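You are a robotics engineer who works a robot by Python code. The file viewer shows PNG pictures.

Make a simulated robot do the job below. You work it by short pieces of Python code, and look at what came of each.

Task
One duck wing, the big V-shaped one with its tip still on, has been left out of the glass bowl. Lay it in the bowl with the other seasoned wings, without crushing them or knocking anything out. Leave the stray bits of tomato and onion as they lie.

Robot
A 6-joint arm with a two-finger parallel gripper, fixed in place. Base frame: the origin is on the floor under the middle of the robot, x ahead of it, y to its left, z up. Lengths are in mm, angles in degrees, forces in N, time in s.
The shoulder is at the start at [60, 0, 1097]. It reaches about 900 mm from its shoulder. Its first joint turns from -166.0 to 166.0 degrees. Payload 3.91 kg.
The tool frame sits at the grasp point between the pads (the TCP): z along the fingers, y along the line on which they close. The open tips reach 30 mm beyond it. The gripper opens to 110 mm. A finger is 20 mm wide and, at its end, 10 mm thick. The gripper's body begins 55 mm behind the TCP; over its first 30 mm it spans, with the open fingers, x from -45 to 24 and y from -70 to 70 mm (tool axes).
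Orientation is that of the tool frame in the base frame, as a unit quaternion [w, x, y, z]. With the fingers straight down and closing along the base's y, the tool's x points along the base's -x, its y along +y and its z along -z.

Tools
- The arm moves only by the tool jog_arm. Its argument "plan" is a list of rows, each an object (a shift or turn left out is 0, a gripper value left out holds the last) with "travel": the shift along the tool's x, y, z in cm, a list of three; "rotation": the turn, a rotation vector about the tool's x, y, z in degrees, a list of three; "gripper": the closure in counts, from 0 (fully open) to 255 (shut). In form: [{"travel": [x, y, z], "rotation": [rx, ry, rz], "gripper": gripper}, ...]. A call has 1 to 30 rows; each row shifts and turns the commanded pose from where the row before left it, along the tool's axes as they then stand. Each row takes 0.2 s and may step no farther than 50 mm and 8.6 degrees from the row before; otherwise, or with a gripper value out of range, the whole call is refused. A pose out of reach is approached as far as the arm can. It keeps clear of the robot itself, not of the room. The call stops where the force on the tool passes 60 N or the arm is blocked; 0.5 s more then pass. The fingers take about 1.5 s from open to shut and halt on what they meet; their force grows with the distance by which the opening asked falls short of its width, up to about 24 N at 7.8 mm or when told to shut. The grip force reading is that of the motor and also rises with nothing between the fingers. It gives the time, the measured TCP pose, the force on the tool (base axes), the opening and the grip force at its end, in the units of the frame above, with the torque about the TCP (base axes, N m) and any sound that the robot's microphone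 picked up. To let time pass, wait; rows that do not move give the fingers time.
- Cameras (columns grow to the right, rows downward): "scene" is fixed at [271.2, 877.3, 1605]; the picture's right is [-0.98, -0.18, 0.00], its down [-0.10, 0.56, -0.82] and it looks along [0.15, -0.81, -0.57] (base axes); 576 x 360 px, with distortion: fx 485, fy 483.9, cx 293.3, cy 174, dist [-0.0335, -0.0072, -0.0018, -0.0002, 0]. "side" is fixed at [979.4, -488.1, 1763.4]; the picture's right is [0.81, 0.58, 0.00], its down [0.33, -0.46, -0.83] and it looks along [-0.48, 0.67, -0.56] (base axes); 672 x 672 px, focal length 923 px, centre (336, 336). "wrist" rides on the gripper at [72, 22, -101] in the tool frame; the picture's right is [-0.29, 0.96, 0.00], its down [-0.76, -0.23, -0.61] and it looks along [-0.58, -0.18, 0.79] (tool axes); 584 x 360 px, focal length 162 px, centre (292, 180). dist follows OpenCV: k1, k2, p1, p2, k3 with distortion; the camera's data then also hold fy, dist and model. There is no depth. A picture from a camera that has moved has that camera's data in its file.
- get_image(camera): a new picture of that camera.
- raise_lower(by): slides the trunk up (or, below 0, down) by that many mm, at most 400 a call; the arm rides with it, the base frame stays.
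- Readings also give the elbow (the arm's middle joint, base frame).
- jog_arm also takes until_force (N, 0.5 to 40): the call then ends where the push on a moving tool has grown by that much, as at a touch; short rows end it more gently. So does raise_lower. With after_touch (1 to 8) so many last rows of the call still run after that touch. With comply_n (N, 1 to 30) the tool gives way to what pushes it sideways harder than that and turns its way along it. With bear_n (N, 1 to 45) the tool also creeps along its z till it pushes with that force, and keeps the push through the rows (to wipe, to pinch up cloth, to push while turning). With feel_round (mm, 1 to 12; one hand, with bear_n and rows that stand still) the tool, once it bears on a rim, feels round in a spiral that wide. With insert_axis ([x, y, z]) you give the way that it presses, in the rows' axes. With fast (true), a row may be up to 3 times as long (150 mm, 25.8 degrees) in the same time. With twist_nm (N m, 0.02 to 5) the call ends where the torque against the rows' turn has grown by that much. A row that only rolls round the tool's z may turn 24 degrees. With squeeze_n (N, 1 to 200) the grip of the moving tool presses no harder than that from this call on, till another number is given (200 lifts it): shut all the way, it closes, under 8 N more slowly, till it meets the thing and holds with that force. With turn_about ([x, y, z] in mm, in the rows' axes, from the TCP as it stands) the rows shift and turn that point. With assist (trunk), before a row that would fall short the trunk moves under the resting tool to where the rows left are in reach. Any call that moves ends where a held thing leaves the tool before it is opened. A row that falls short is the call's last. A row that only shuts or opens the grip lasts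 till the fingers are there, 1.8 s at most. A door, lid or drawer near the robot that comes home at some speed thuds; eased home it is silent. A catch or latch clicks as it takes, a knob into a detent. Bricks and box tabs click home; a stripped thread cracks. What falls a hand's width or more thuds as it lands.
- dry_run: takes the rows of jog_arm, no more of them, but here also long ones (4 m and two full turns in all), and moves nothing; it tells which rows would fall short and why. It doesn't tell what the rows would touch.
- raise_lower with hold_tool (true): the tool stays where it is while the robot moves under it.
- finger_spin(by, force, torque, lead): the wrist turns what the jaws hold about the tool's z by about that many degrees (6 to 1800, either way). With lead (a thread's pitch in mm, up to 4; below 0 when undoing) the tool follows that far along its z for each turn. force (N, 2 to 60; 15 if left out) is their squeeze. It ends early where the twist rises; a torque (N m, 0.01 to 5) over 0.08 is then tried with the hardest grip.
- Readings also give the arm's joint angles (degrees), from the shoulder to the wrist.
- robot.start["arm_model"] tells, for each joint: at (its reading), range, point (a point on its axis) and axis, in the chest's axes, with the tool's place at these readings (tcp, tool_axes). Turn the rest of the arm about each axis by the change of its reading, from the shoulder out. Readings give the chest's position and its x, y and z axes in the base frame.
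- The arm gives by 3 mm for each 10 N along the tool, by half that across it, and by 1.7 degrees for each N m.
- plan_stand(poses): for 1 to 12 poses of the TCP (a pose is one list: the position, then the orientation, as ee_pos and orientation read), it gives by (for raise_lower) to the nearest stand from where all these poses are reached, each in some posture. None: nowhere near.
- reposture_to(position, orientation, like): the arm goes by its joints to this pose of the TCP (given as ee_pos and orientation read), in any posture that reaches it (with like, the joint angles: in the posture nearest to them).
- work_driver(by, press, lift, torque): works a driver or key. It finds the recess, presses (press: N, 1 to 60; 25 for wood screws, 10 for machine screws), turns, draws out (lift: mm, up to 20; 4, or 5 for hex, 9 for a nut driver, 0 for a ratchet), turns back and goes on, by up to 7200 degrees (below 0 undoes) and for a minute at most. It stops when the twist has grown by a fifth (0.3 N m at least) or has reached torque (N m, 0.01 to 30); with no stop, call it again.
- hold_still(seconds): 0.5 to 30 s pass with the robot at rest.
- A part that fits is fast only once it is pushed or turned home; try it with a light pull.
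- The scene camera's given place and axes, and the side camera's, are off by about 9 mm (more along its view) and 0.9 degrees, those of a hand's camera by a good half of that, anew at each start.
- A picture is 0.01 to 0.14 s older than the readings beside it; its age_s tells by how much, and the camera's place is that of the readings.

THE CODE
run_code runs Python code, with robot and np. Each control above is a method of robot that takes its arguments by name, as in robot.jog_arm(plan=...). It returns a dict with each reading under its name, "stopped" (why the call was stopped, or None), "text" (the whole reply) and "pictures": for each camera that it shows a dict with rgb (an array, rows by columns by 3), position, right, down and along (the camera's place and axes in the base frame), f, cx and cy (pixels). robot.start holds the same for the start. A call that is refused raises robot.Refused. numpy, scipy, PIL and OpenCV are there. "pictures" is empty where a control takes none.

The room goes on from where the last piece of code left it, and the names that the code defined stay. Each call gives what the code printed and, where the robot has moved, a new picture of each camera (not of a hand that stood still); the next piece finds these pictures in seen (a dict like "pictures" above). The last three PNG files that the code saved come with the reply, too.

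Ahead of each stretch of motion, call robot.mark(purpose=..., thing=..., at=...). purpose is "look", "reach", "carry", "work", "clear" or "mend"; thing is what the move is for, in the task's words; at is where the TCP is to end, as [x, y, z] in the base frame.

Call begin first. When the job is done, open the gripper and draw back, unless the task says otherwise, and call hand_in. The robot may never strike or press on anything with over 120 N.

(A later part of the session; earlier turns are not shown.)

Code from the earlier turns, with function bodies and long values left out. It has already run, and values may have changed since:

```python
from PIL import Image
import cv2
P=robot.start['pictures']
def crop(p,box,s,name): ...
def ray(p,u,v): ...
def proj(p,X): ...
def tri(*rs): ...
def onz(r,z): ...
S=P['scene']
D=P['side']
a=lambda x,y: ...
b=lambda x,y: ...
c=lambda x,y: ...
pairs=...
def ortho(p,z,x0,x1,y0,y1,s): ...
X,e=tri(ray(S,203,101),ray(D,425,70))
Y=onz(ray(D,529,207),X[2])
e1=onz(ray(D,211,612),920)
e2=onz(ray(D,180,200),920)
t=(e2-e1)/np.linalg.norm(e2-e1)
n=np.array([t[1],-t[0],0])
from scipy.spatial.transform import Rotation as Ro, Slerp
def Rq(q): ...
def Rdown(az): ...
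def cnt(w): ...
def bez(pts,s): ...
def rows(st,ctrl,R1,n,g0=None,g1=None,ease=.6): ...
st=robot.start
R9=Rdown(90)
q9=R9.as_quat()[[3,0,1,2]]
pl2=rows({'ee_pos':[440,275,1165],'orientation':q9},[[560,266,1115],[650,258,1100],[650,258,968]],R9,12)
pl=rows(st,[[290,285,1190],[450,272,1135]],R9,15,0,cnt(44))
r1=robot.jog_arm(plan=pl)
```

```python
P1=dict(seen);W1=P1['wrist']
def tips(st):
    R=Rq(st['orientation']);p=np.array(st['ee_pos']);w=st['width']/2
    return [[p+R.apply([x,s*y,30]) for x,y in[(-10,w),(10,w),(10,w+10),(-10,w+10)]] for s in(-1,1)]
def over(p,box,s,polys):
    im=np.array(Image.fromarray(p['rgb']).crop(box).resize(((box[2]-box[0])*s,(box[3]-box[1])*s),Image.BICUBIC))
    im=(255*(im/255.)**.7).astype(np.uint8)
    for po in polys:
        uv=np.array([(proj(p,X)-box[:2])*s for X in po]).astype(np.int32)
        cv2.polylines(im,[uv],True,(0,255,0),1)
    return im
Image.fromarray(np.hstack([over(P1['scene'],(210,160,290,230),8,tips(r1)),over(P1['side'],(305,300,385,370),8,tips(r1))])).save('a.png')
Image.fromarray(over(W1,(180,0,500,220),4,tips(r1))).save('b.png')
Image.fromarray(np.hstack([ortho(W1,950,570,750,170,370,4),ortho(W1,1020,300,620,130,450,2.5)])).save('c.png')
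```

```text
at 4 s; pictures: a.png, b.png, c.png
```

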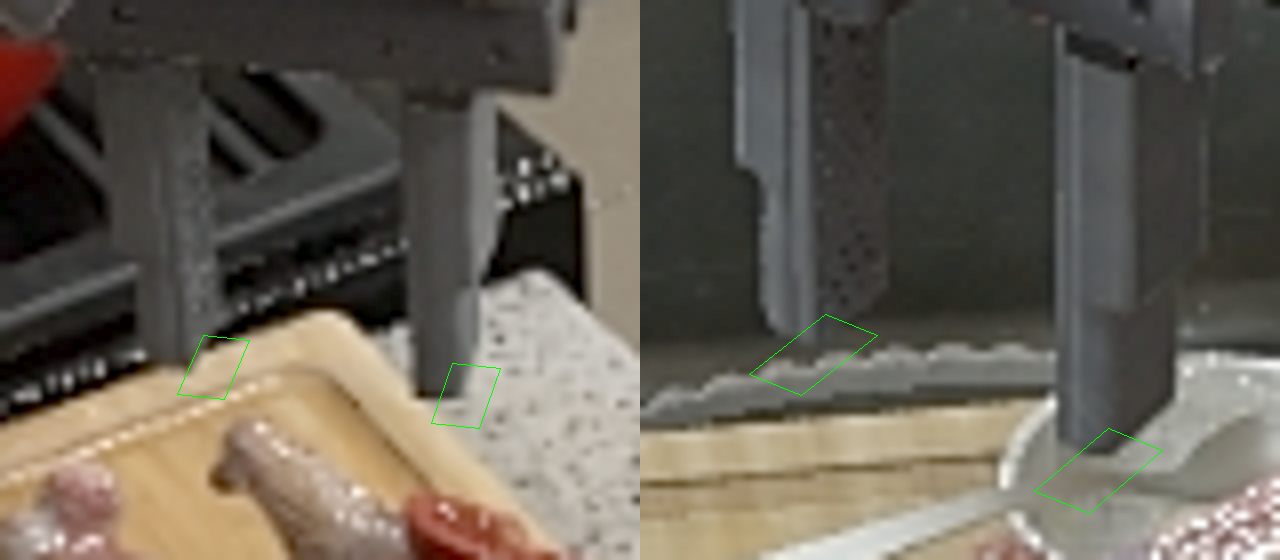

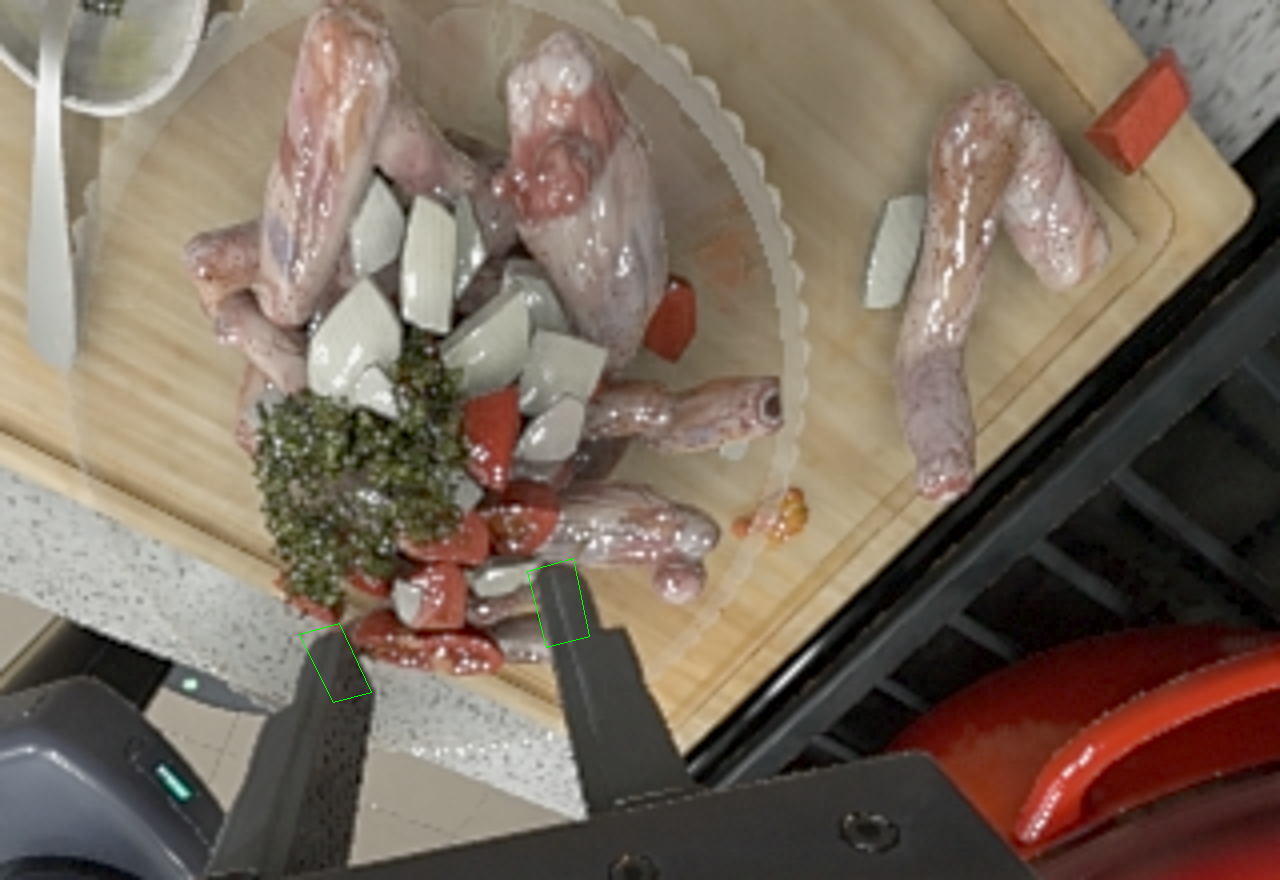

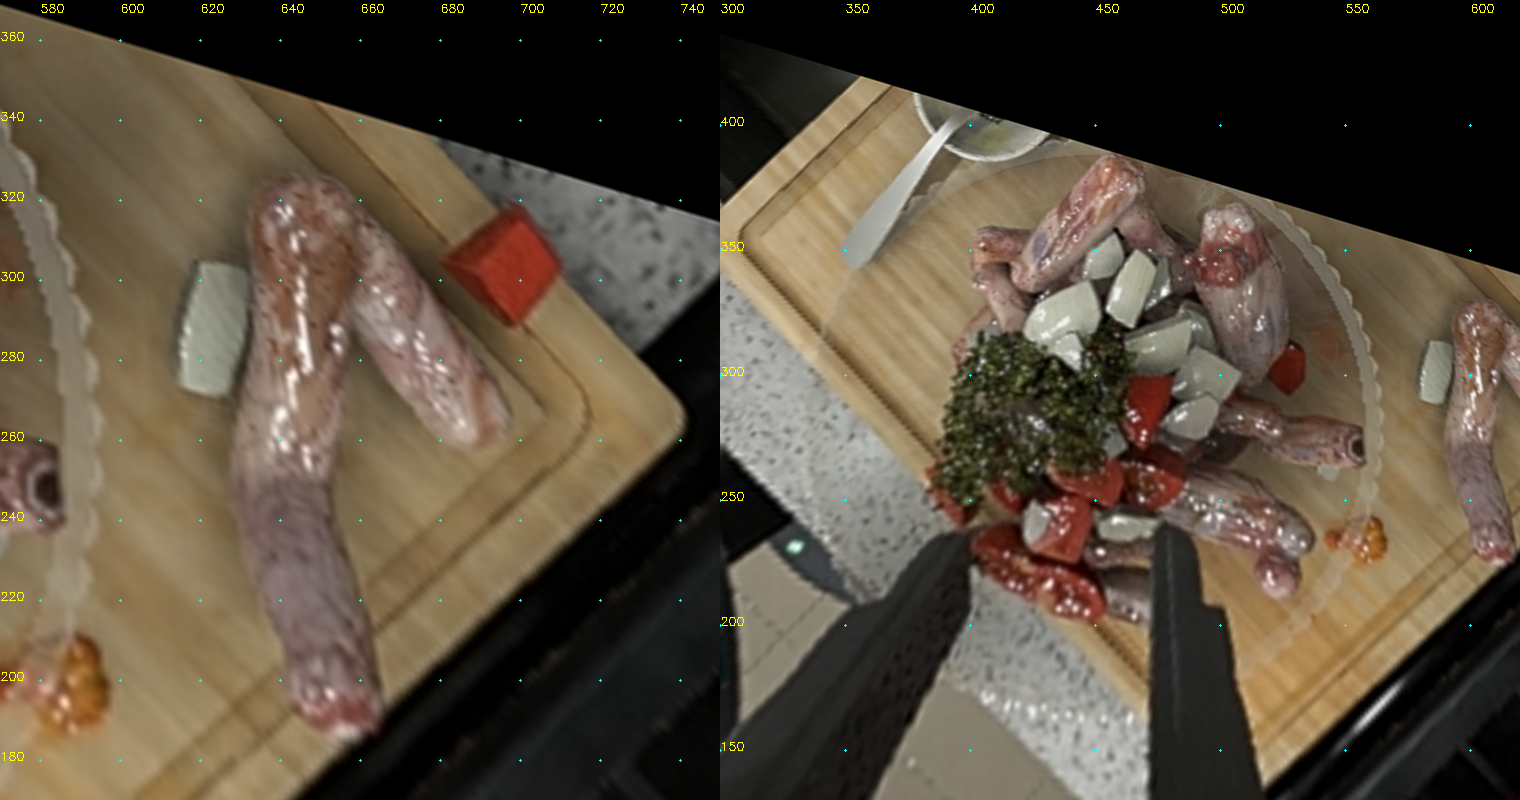

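```python
from scipy.optimize import least_squares
w1=lambda x,y:(180+x/4,y/4)
views={'S':(S,'S',None),'D':(D,'D',None),'W0':(P['wrist'],'W',robot.start),'W1':(W1,'W',r1)}
obs={k:{'S':s,'D':d} for k,(s,d) in pairs.items() if k in('tomato','onion small','corner','corner3','bone','onion L','knob','spoon','potknob','wing end long')}
obs['tomato']['W1']=w1(1145,108);obs['onion small']['W1']=w1(735,447);obs['corner']['W1']=w1(1254,203);obs['corner3']['W1']=(144.5,97);obs['corner3']['W0']=(325,115.5)
obs['bone']['W1']=w1(770,406);obs['knob']['W1']=w1(680,580);obs['spoon']['W1']=w1(60,366);obs['spoon']['W0']=(325,147);obs['potknob']['W1']=(510,267);obs['wing end long']['W1']=w1(944,482)
obs['onion tiny top']={'S':a(812,362),'W1':w1(375,390)}
obs['onion strip']={'S':a(808,225),'D':c(485,528),'W1':w1(508,576)}
obs['onion on tomato']={'S':a(908,235),'D':c(370,455),'W1':w1(406,600)}
known=[]
T0=np.array(robot.start['ee_pos'])-[0,0,30];T1=np.array(r1['ee_pos'])-[0,0,30]
known+=[('S',T0,proj(S,T0)+[4.5,-6],2.),('D',T0,proj(D,T0)+[0,-5.5],1.),('S',T1,proj(S,T1)+[-3,-3.7],.7),('D',T1,proj(D,T1)+[2,-6.2],.7),('W1',T1,proj(W1,T1)+[.5,.5],.7)]
def corr(v,x):
    p,k,st=views[v];i='SDW'.index(k)*6;dt=x[i:i+3];dr=x[i+3:i+6]
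    if st is not None:
        R=Rq(st['orientation']);dt=R.apply(dt);dr=R.apply(dr)
    Q=Ro.from_rotvec(dr,degrees=True);q=dict(p);q['position']=p['position']+dt
    for n_ in('right','down','along'):q[n_]=Q.apply(np.array(p[n_]))
    return q
def bundle():
    names=list(obs);x0=np.concatenate([np.zeros(18)]+[tri(*[ray(views[v][0],*uv) for v,uv in obs[k].items()])[0] for k in names])
    sig=np.array([7,7,7,.55,.55,.55]*2+[3,3,3,.3,.3,.3])
    def f(x):
        C={v:corr(v,x) for v in views};r=[x[:18]/sig]
        for i,k in enumerate(names):
            for v,uv in obs[k].items(): r.append((proj(C[v],x[18+3*i:21+3*i])-uv)/.8)
        for v,X,uv,s in known:r.append((proj(C[v],X)-uv)/s)
        return np.concatenate(r)
    o=least_squares(f,x0,loss='soft_l1');x=o.x
    print(x[:18].reshape(3,6),np.sqrt(np.mean(o.fun**2)),o.fun[-2*len(known):])
    for i,k in enumerate(names):print(k,x[18+3*i:21+3*i])
    return {v:corr(v,x) for v in views}
C=bundle()
Image.fromarray(np.hstack([ortho(C[v],942,590,730,180,350,4) for v in('S','D','W1')])).save('a.png')
```

```text
[[ -1.5  -3.7 -22.3  -0.7   0.2   0.2]
 [ -2.    0.9   1.5  -0.6  -0.1  -0.1]
 [  0.9   0.9  -2.6   0.3   0.3   0.2]] 0.8771842708735947 [-1.1  0.2  0.4 -0.2  0.6 -0.4 -0.3 -0.1  0.2 -0.4]
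tomato [708.4 305.  936. ]
wing end long [635.9 210.  977.2]
onion small [571.4 231.6 933.6]
corner [760.2 262.9 929.3]
corner3 [207.2 365.  927.3]
bone [ 554.   273.2 1021.7]
onion L [ 385.5  214.5 1005.3]
knob [ 523.3  218.4 1014.8]
spoon [297.3 349.5 928.2]
potknob [ 736.1  -25.5 1110.8]
onion tiny top [ 438.5  312.3 1017.3]
onion strip [ 461.2  235.4 1007.8]
onion on tomato [ 422.6  238.6 1011.5]
at 4 s; pictures: a.png
```

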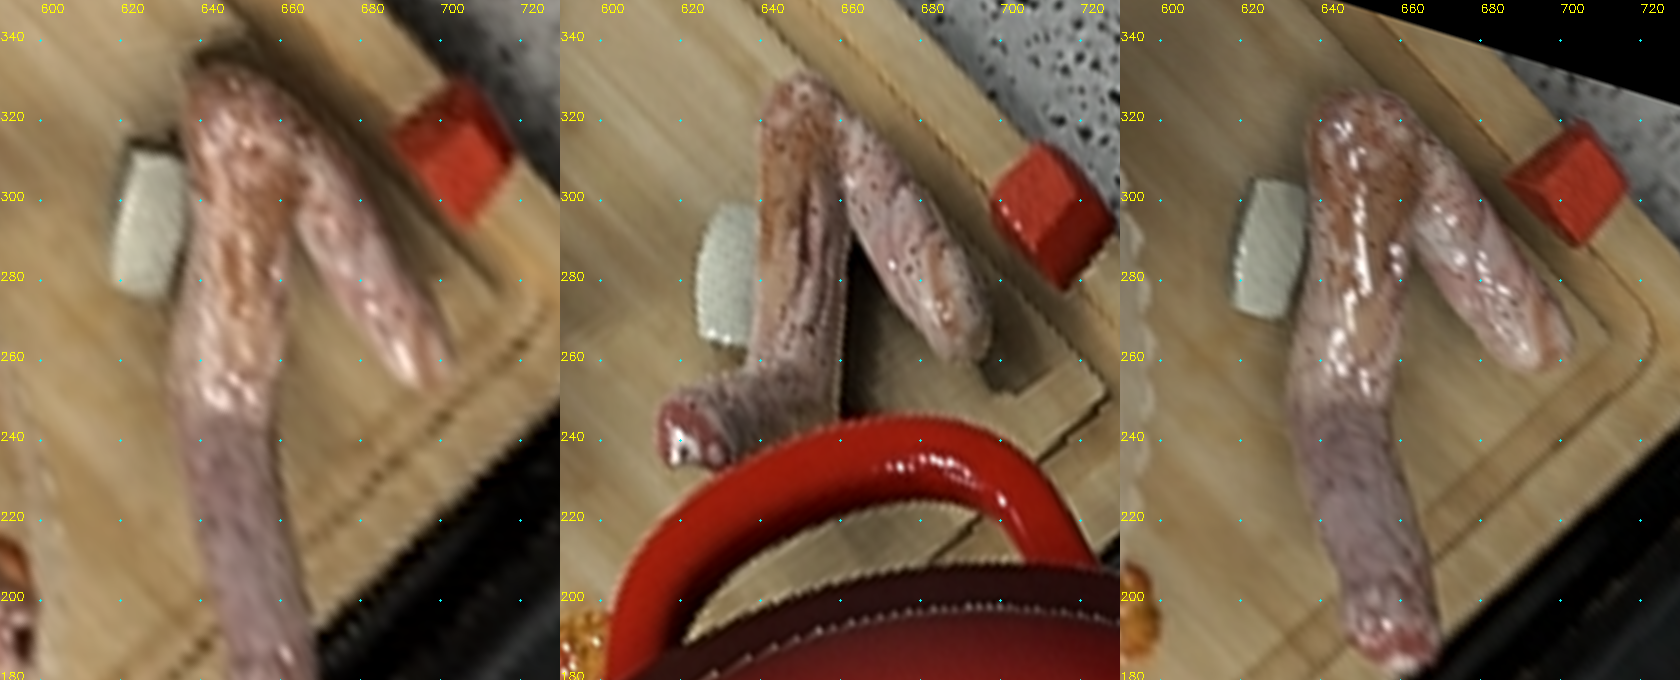

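```python
rim={'D':[c(*u) for u in[(300,160),(420,124),(540,116),(900,228),(975,320),(1002,420),(975,500),(92,380),(130,292),(200,215)]],
'S':[a(*u) for u in[(455,340),(470,270),(475,420),(1155,290),(1135,210),(1060,135)]],
'W1':[w1(*u) for u in[(655,25),(720,90),(770,175),(800,280),(808,400),(795,500),(92,182)]]}
def f(x): return [np.linalg.norm(onz(ray(C[v],*uv),x[2])[:2]-x[:2])-x[3] for v in rim for uv in rim[v]]
o=least_squares(f,[450,280,1025,118]);print(o.x,o.fun);RIM=o.x
def box(st,x0,x1,y0,y1,z):
    R=Rq(st['orientation']);p=np.array(st['ee_pos'])
    return [p+R.apply([x,y,z]) for x,y in[(x0,y0),(x1,y0),(x1,y1),(x0,y1)]]
def cc(v,p): q=dict(C[v]);q['rgb']=p['rgb'];return q
po=tips(r1)+[box(r1,-20,20,-70,70,-55),box(r1,-20,20,-55,55,-55)]
Image.fromarray(np.hstack([over(cc('S',P1['scene']),(190,110,310,230),6,po),over(cc('D',P1['side']),(285,240,405,360),6,po)])).save('a.png')
```

```text
[ 448.2  279.2 1020.5  117.9] [-0.   1.4  0.3 -1.1 -1.8 -0.2 -0.7 -1.4 -2.3 -0.6  0.8 -1.1  3.  -0.
  1.6  1.3  0.3  0.2 -0.4 -1.3 -0.7  2.3  0.6]
at 4 s; pictures: a.png
```

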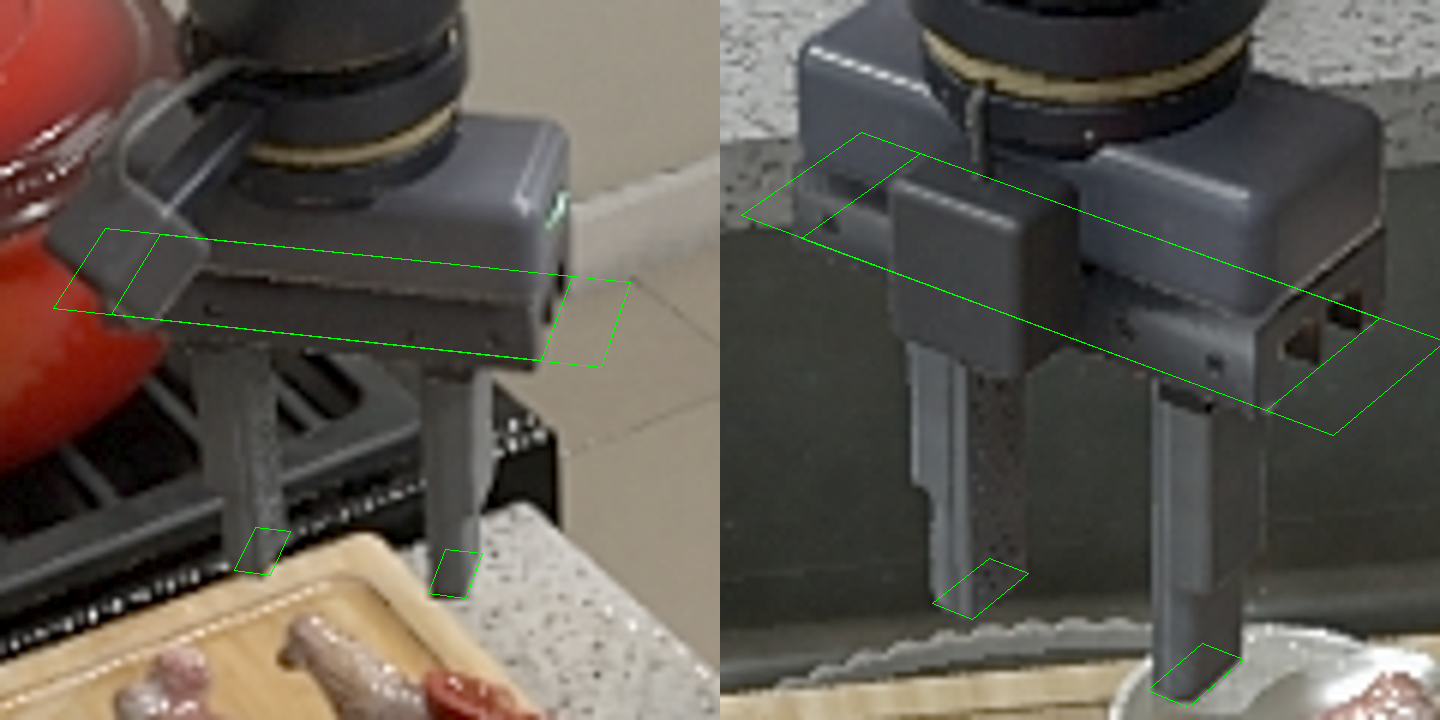

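```python
pl=rows(r1,[[580,262,1112],[646,256,1115],[646,256,1005]],R9,12,cnt(44),cnt(38))
r2=robot.jog_arm(plan=pl);print(r2['text'])
```

```text
time: 6.9
ee_pos: [647.2, 254.1, 1003.4]
orientation: [-0.001, 0.71, 0.705, -0.001]
wrist_force: [0.3, -1.0, -0.9]
wrist_torque: [0.0, 0.0, 0.0]
width: 37.6
grasp_force: 0.0
joint angles: [-23.4, 62.9, 0.0, 35.7, 0.1, 81.5, 113.6]
elbow: [346.0, 124.6, 1290.7]
joints allow a turn about the tool's z of: [50.0, -280.0]
trunk travel left (down, up): [-537.0, 53.0]
chest position: [1.9, 2.1, 1096.0]
chest axes: [[1.0, 0.0, -0.0012], [0.0, 1.0, -0.0011], [0.0012, 0.0011, 1.0]]
at 7 s; pictures: scene, wrist, side
```

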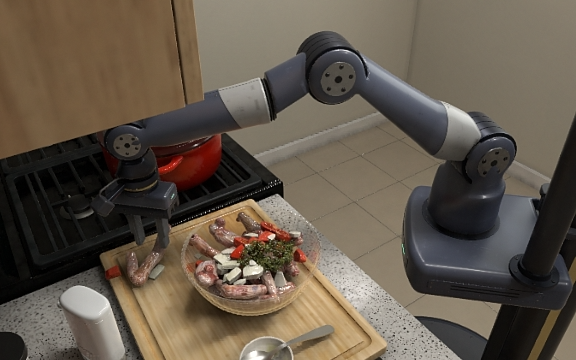

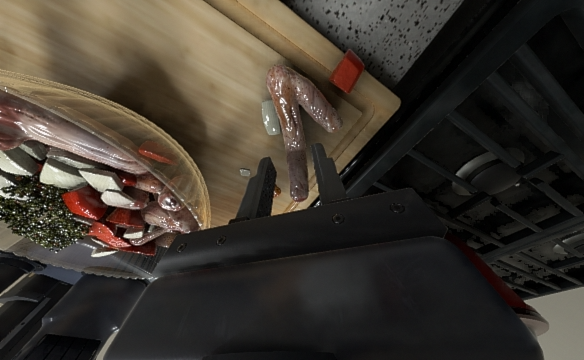

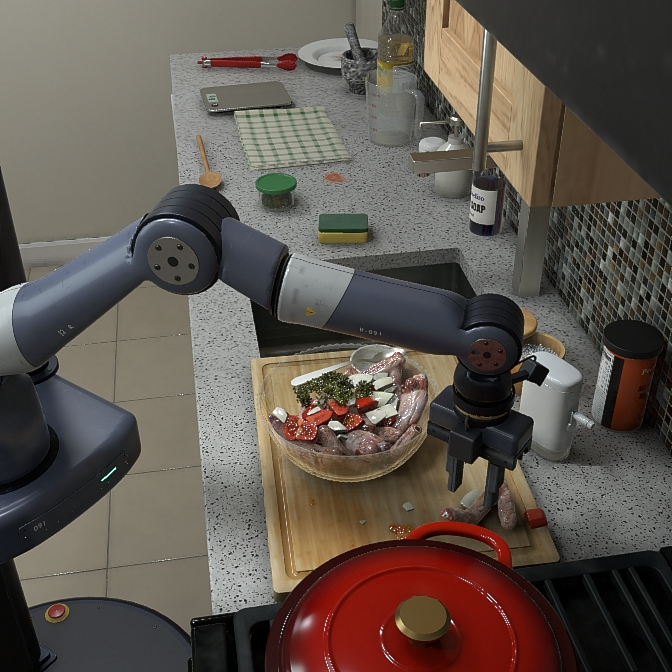

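```python
P2=dict(seen);W2=P2['wrist'];views['W2']=(W2,'W',r2)
obs['tomato']['W2']=(348,70);obs['onion small']['W2']=(244.5,172);obs['corner']['W2']=(401,103);obs['wing end long']['W2']=(299.5,196)
C=bundle()
g=dict(r2);g['ee_pos']=np.array(r2['ee_pos'])-[0,0,42]
Image.fromarray(np.hstack([over(cc('S',P2['scene']),(105,210,185,295),8,tips(r2)+tips(g)),over(cc('D',P2['side']),(435,460,525,545),8,tips(r2)+tips(g))])).save('a.png')
Image.fromarray(over(C['W2'],(220,40,420,220),5,tips(r2)+tips(g))).save('b.png')
Image.fromarray(np.hstack([ortho(C[v],z,590,730,180,350,4) for v,z in(('W1',934),('W2',934),('W2',942))])).save('c.png')
```

```text
[[ -2.4  -2.4 -19.2  -0.6  -0.1   0. ]
 [ -2.4  -5.6   5.6  -0.5  -0.2  -0.3]
 [  1.8   0.4  -3.6   0.    0.2   0.4]] 0.997350236119375 [-1.6 -0.2  0.6  0.2  0.8 -0.1 -0.9 -0.7  0.6 -0.3]
tomato [712.2 303.9 936.2]
wing end long [638.6 208.4 976.8]
onion small [572.9 231.  932.8]
corner [763.1 260.5 930.1]
corner3 [207.6 366.3 926. ]
bone [ 555.4  272.7 1021.3]
onion L [ 386.   214.3 1004.4]
knob [ 524.2  217.6 1014.3]
spoon [298.1 350.4 927.2]
potknob [ 737.9  -29.2 1112.5]
onion tiny top [ 439.   312.9 1017.7]
onion strip [ 461.9  235.  1007.2]
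onion on tomato [ 423.1  238.5 1010.7]
at 7 s; pictures: a.png, b.png, c.png
```

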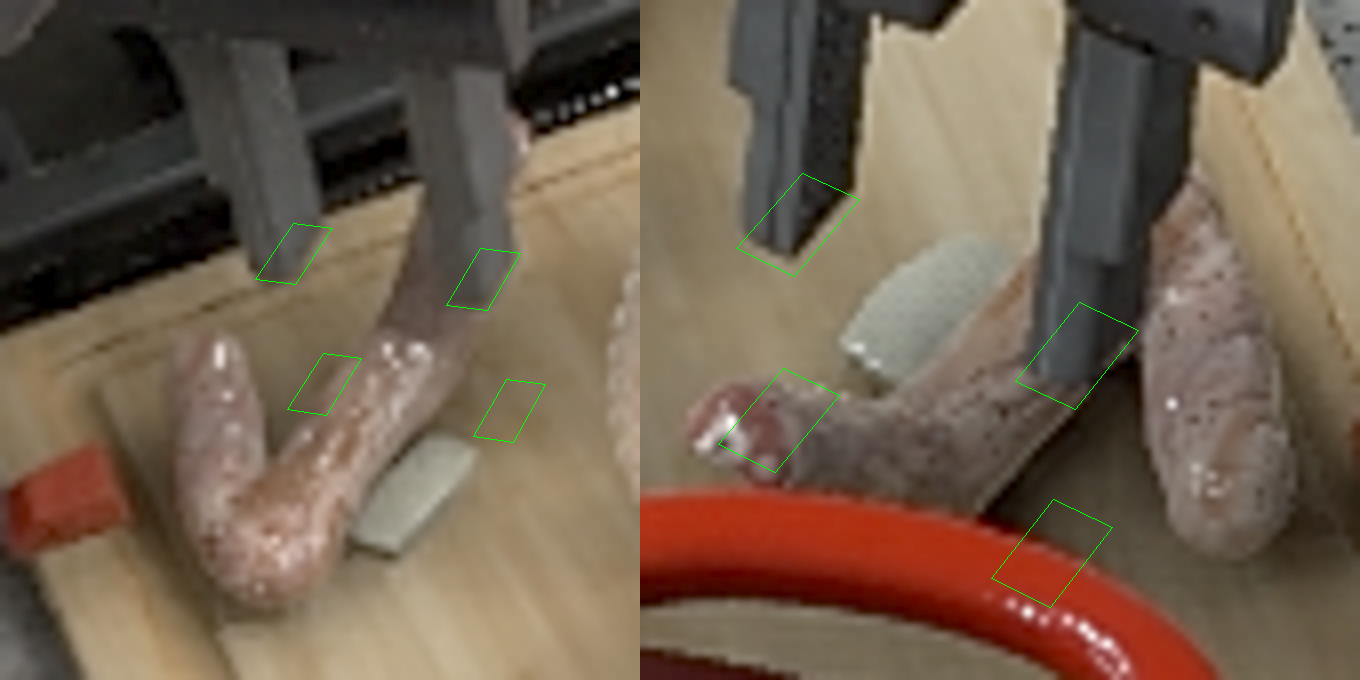

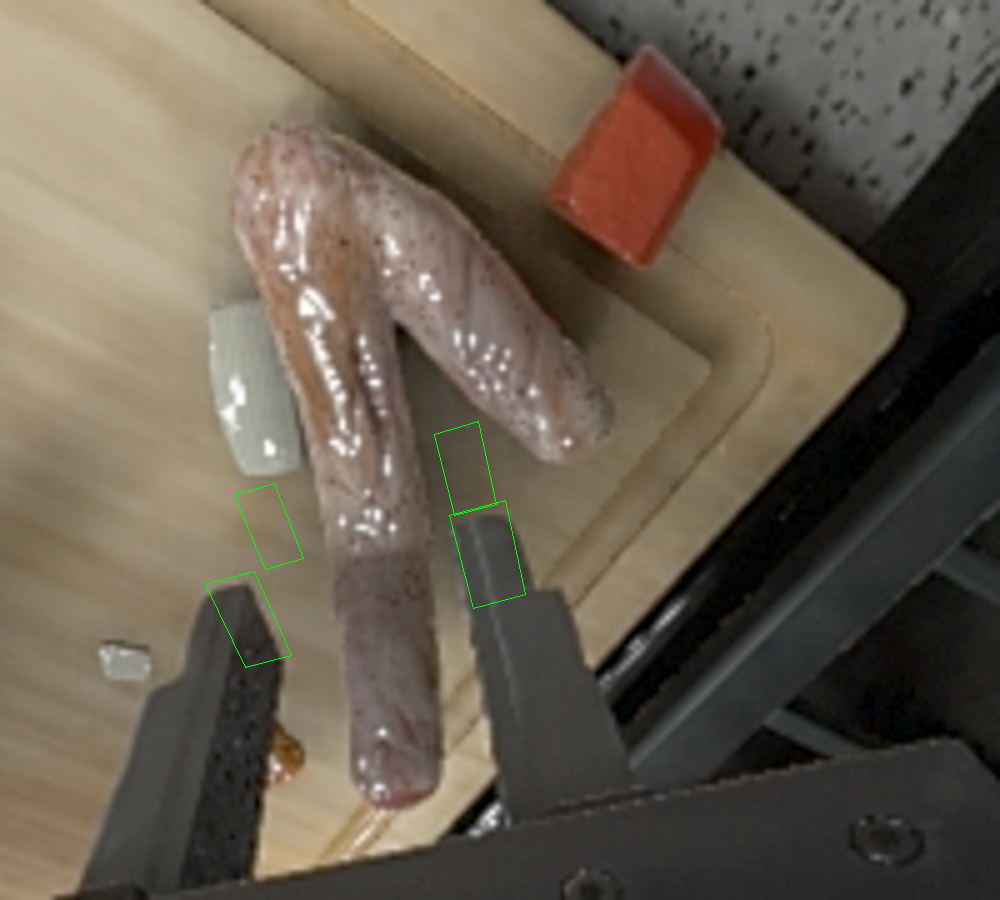

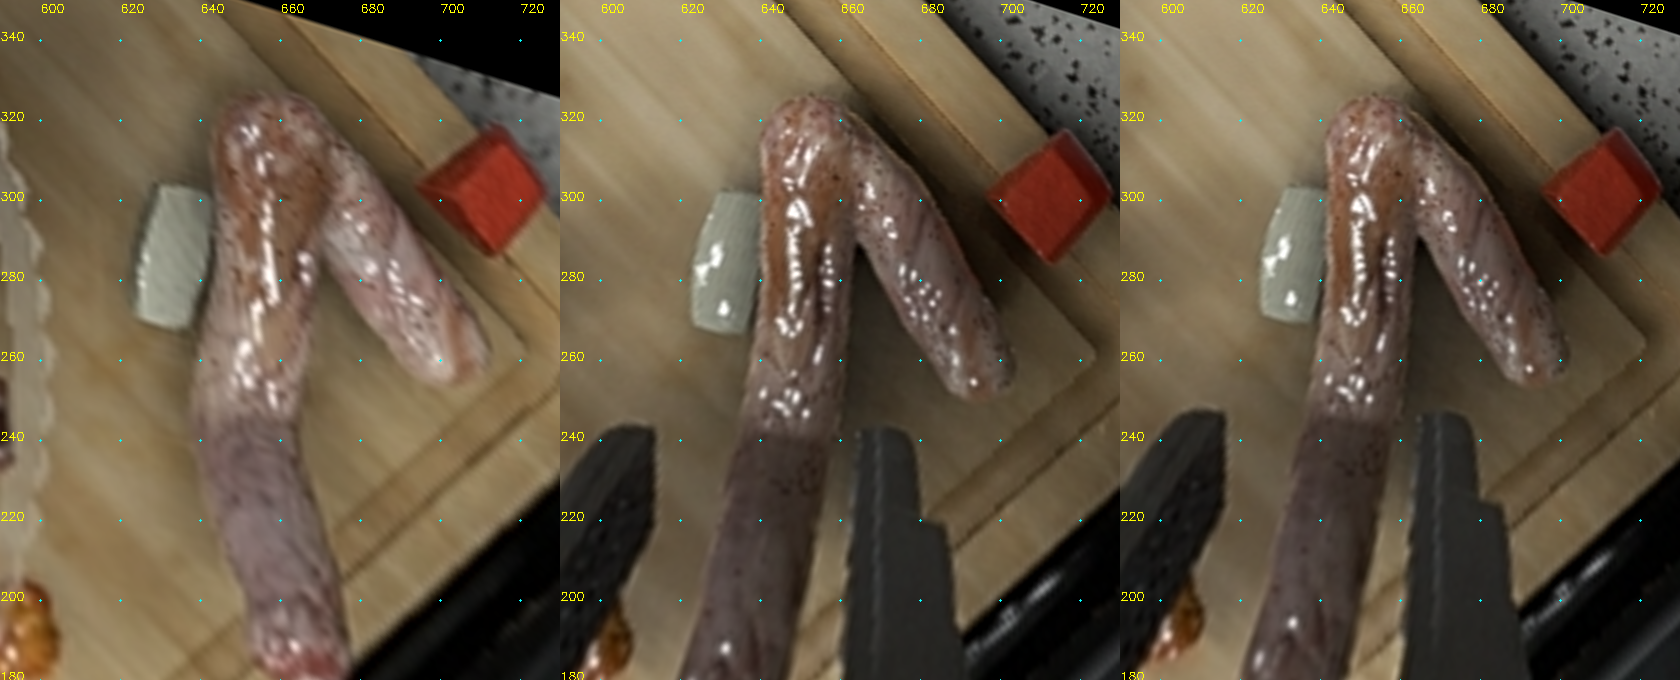

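```python
robot.mark(purpose='reach',thing='the big V-shaped duck wing',at=[648.5,254.5,962])
pl=rows(r2,[[648.5,254.5,985],[648.5,254.5,962]],Rdown(87),7)
r3=robot.jog_arm(plan=pl,until_force=4);print(r3['text'])
Wn=robot.get_image(camera='wrist')['pictures']['wrist']
Image.fromarray(over(Wn,(200,30,420,220),5,[])).save('b.png')
```

```text
time: 9.0
ee_pos: [648.4, 255.2, 963.5]
orientation: [0.001, 0.722, 0.692, -0.002]
wrist_force: [0.7, 0.2, -0.2]
wrist_torque: [-0.02, 0.01, 0.01]
width: 37.6
grasp_force: 0.0
joint angles: [-23.4, 65.8, 0.0, 37.1, -0.1, 77.3, 115.9]
elbow: [350.8, 127.8, 1271.1]
joints allow a turn about the tool's z of: [50.0, -280.0]
trunk travel left (down, up): [-537.0, 53.0]
chest position: [2.0, 2.1, 1096.0]
chest axes: [[1.0, 0.0, -0.0012], [0.0, 1.0, -0.0011], [0.0012, 0.0011, 1.0]]
at 9 s; pictures: scene, wrist, side, b.png
```

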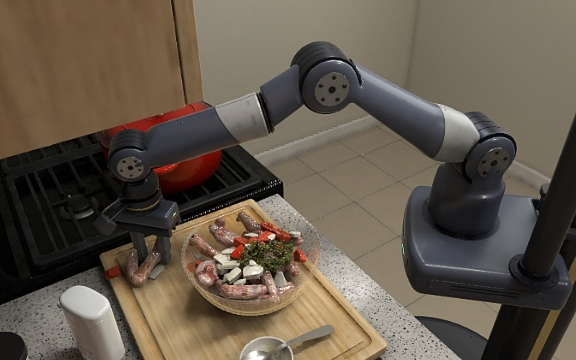

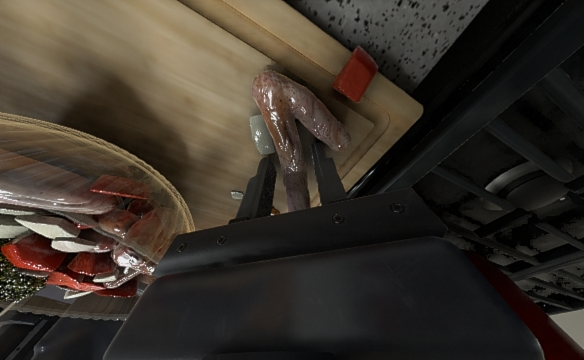

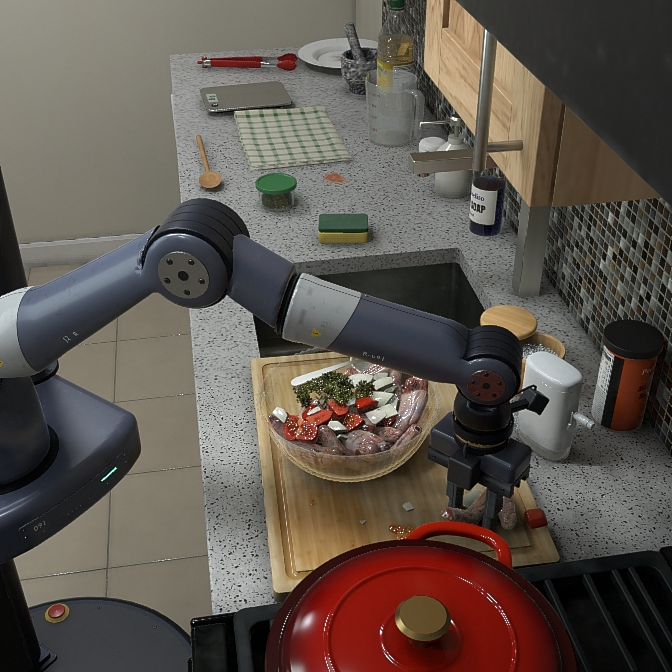

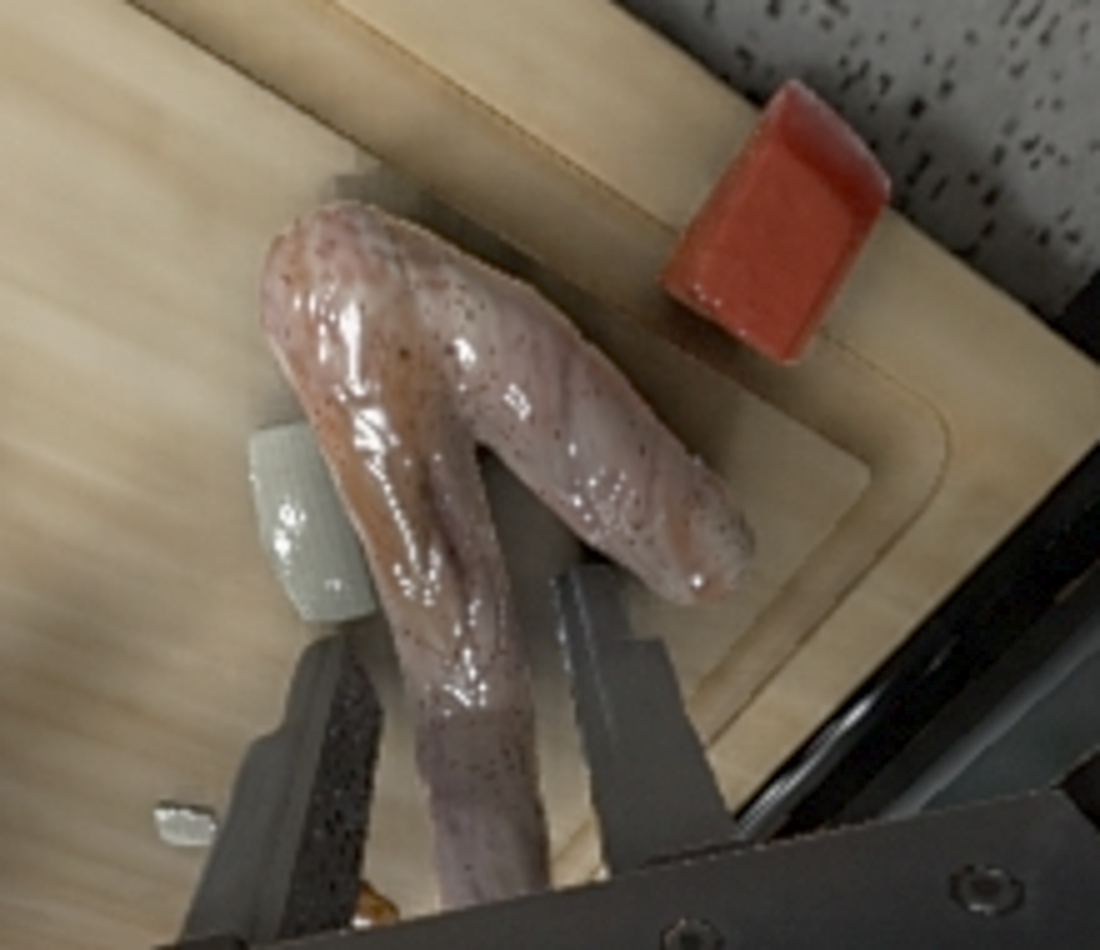

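```python
P3=dict(seen)
print(tri(ray(C['W2'],362,114.4),ray(C['W1'],*w1(1137,238)),ray(C['D'],*b(902,635))))
r4=robot.jog_arm(plan=[{'gripper':255}],squeeze_n=12);print(r4['text'])
Wn=robot.get_image(camera='wrist')['pictures']['wrist']
Image.fromarray(over(Wn,(200,30,420,220),5,[])).save('b.png')
Image.fromarray(np.hstack([ortho(C[v],1005,330,570,160,400,3) for v in('S','D')])).save('a.png')
Image.fromarray(np.hstack([ortho(C[v],1005,330,570,160,400,3) for v in('W1','W2')])).save('c.png')
```

```text
(array([725.2, 261.1, 929.8]), [2.1, 1.9, 0.7])
time: 10.1
ee_pos: [648.3, 255.1, 963.5]
orientation: [-0.001, 0.724, 0.689, 0.0]
wrist_force: [-0.6, -0.2, 1.1]
mean force: [0.3, 0.14, 0.22]
wrist_torque: [-0.03, 0.03, 0.0]
width: 22.0
grasp_force: 10.6
joint angles: [-23.3, 65.6, 0.0, 37.3, 0.2, 77.0, 116.1]
elbow: [354.8, 125.8, 1273.8]
joints allow a turn about the tool's z of: [50.0, -280.0]
trunk travel left (down, up): [-537.0, 53.0]
chest position: [1.9, 2.1, 1096.0]
chest axes: [[1.0, 0.0, -0.0011], [0.0, 1.0, -0.0011], [0.0011, 0.0011, 1.0]]
at 10 s; pictures: scene, wrist, side, b.png, a.png, c.png
```

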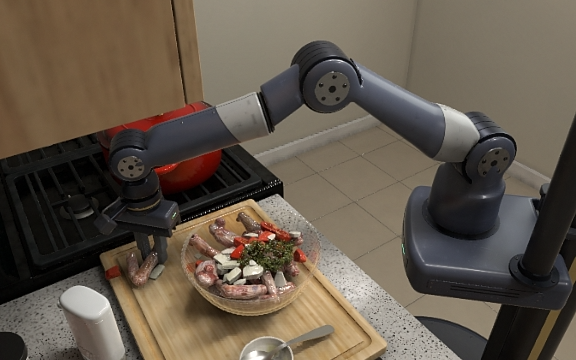

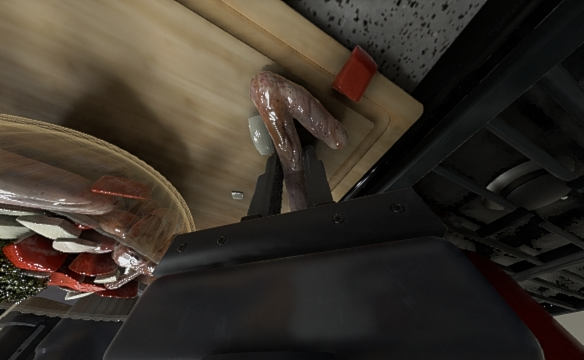

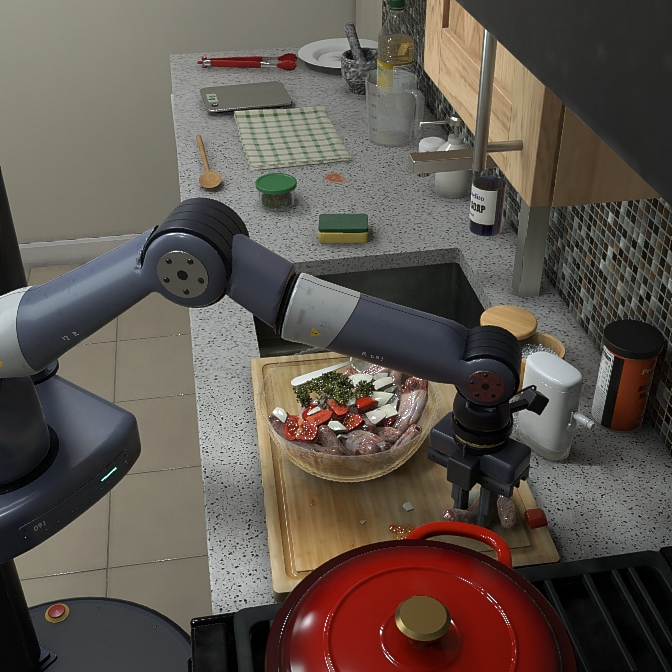

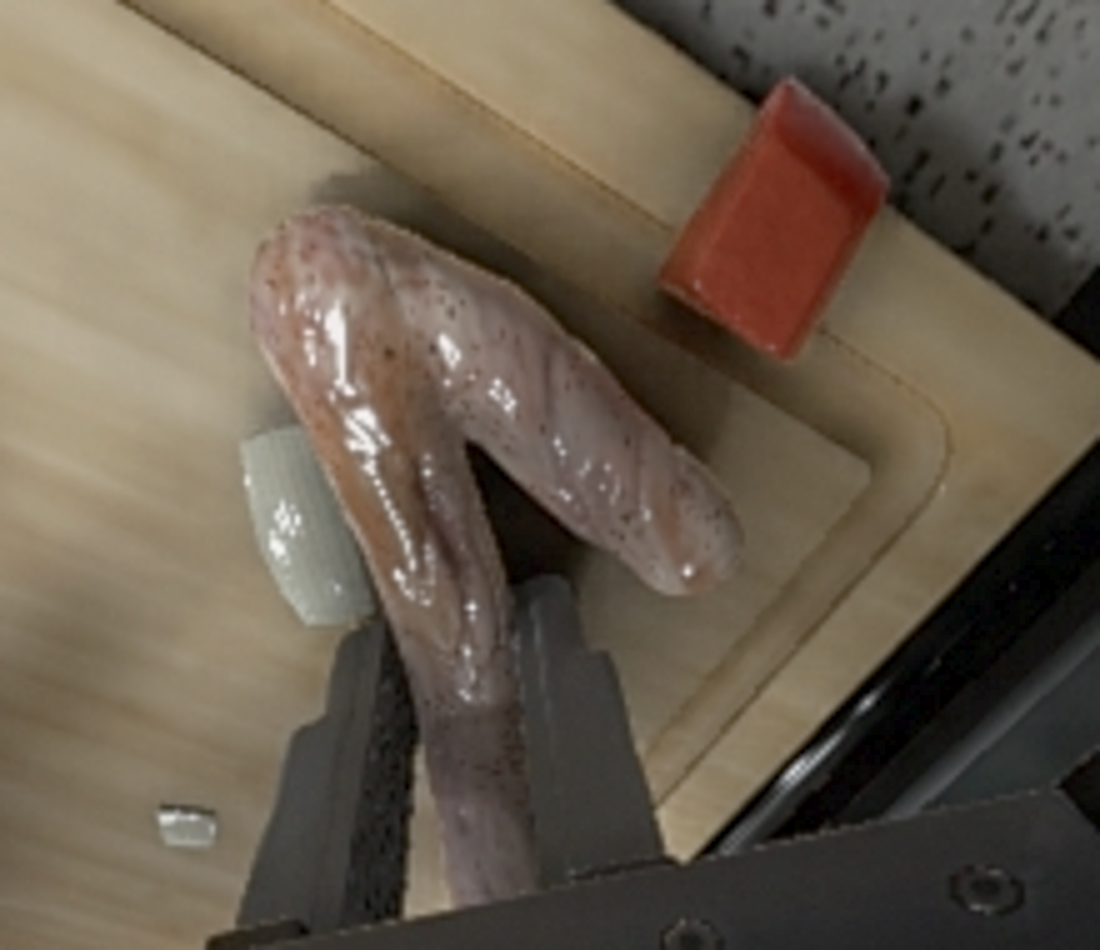

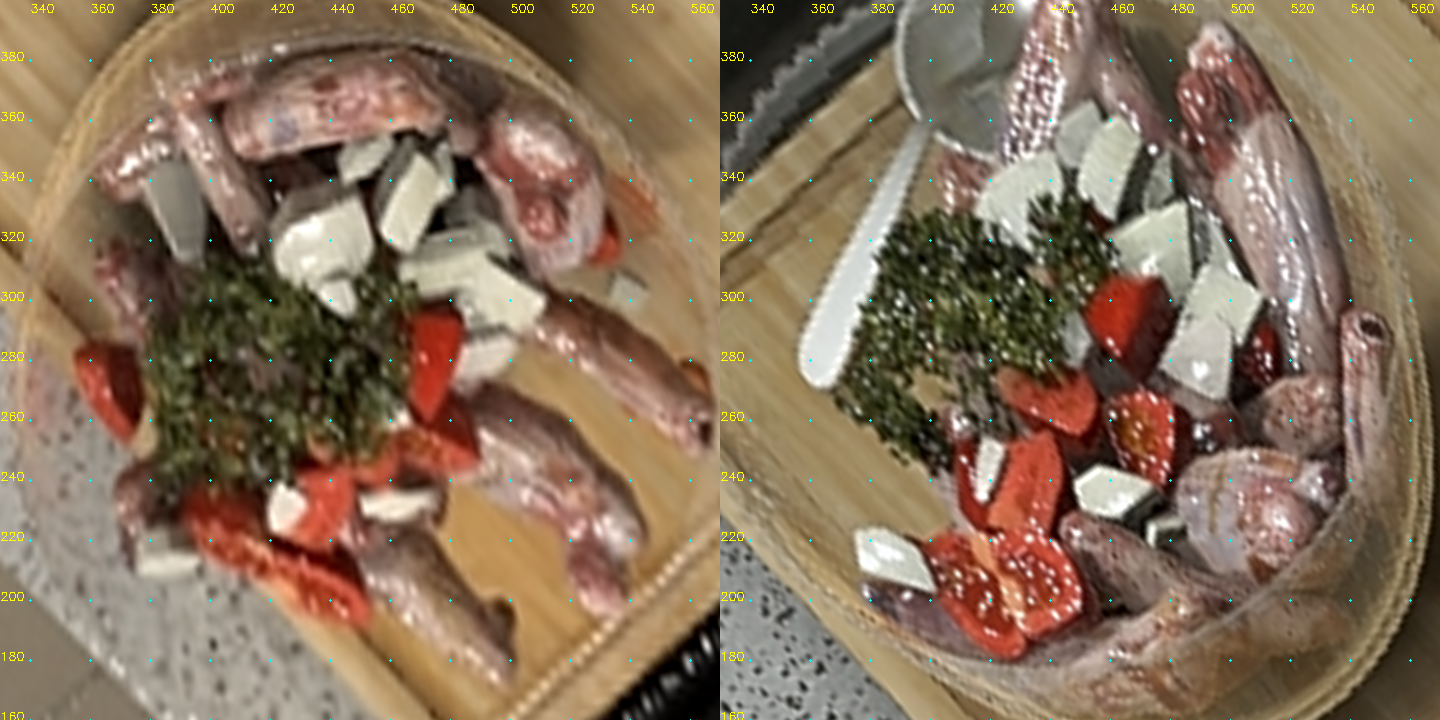

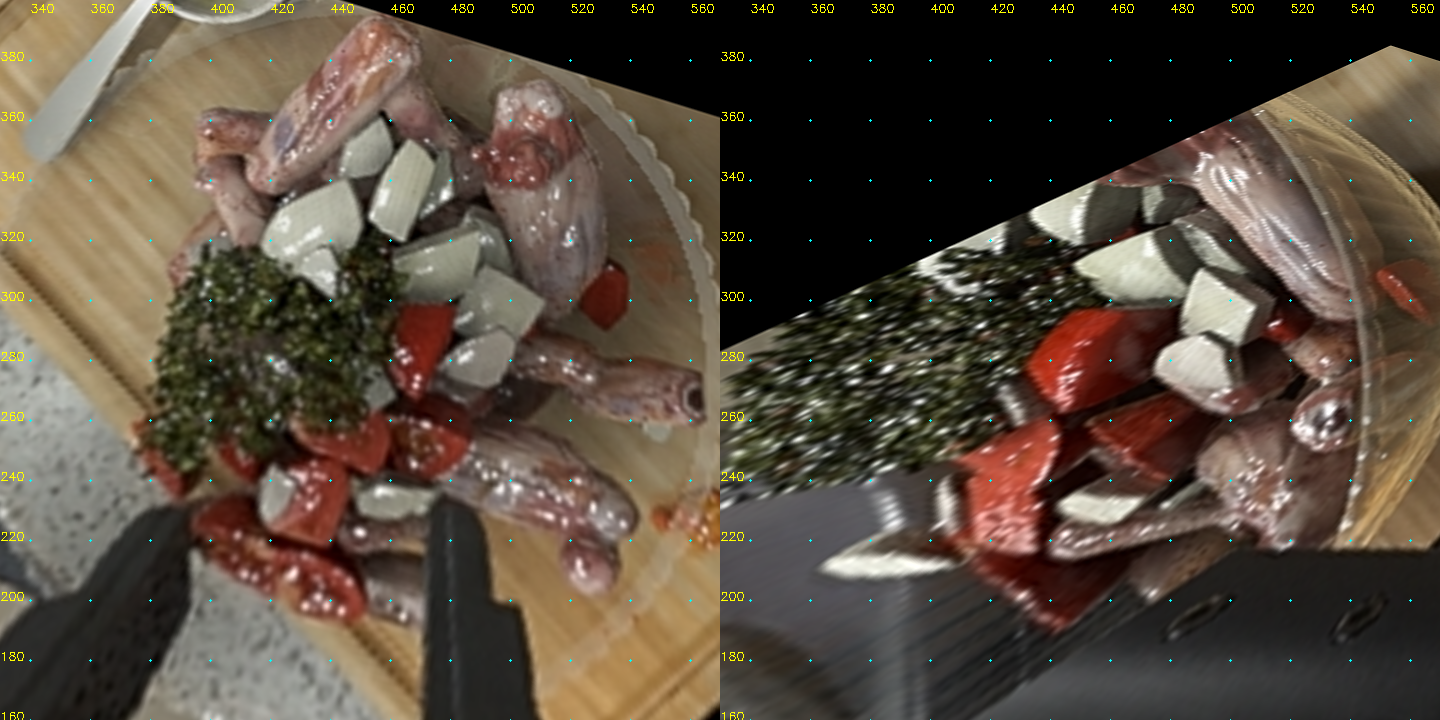

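```python
robot.mark(purpose='carry',thing='the big V-shaped duck wing',at=[450,257,1048])
plc=rows(r4,[[657,255,1100],[620,255,1110],[450,257,1120],[450,257,1068]],Rdown(87),24,ease=.8)
r5=robot.jog_arm(plan=plc[:7]);print(r5['text'])
Wn=robot.get_image(camera='wrist')['pictures']['wrist']
Image.fromarray(over(Wn,(200,30,420,220),5,[])).save('b.png')
```

```text
time: 12.0
ee_pos: [638.7, 254.2, 1052.2]
orientation: [-0.001, 0.724, 0.689, -0.002]
wrist_force: [-0.2, -1.1, 0.2]
wrist_torque: [-0.04, 0.02, -0.03]
width: 21.7
grasp_force: 11.6
joint angles: [-23.6, 59.4, 0.0, 34.1, 0.1, 86.7, 116.4]
elbow: [333.3, 117.5, 1305.5]
joints allow a turn about the tool's z of: [50.0, -280.0]
trunk travel left (down, up): [-537.0, 53.0]
chest position: [1.9, 2.1, 1096.0]
chest axes: [[1.0, 0.0, -0.0012], [0.0, 1.0, -0.0011], [0.0012, 0.0011, 1.0]]
at 12 s; pictures: scene, wrist, side, b.png
```

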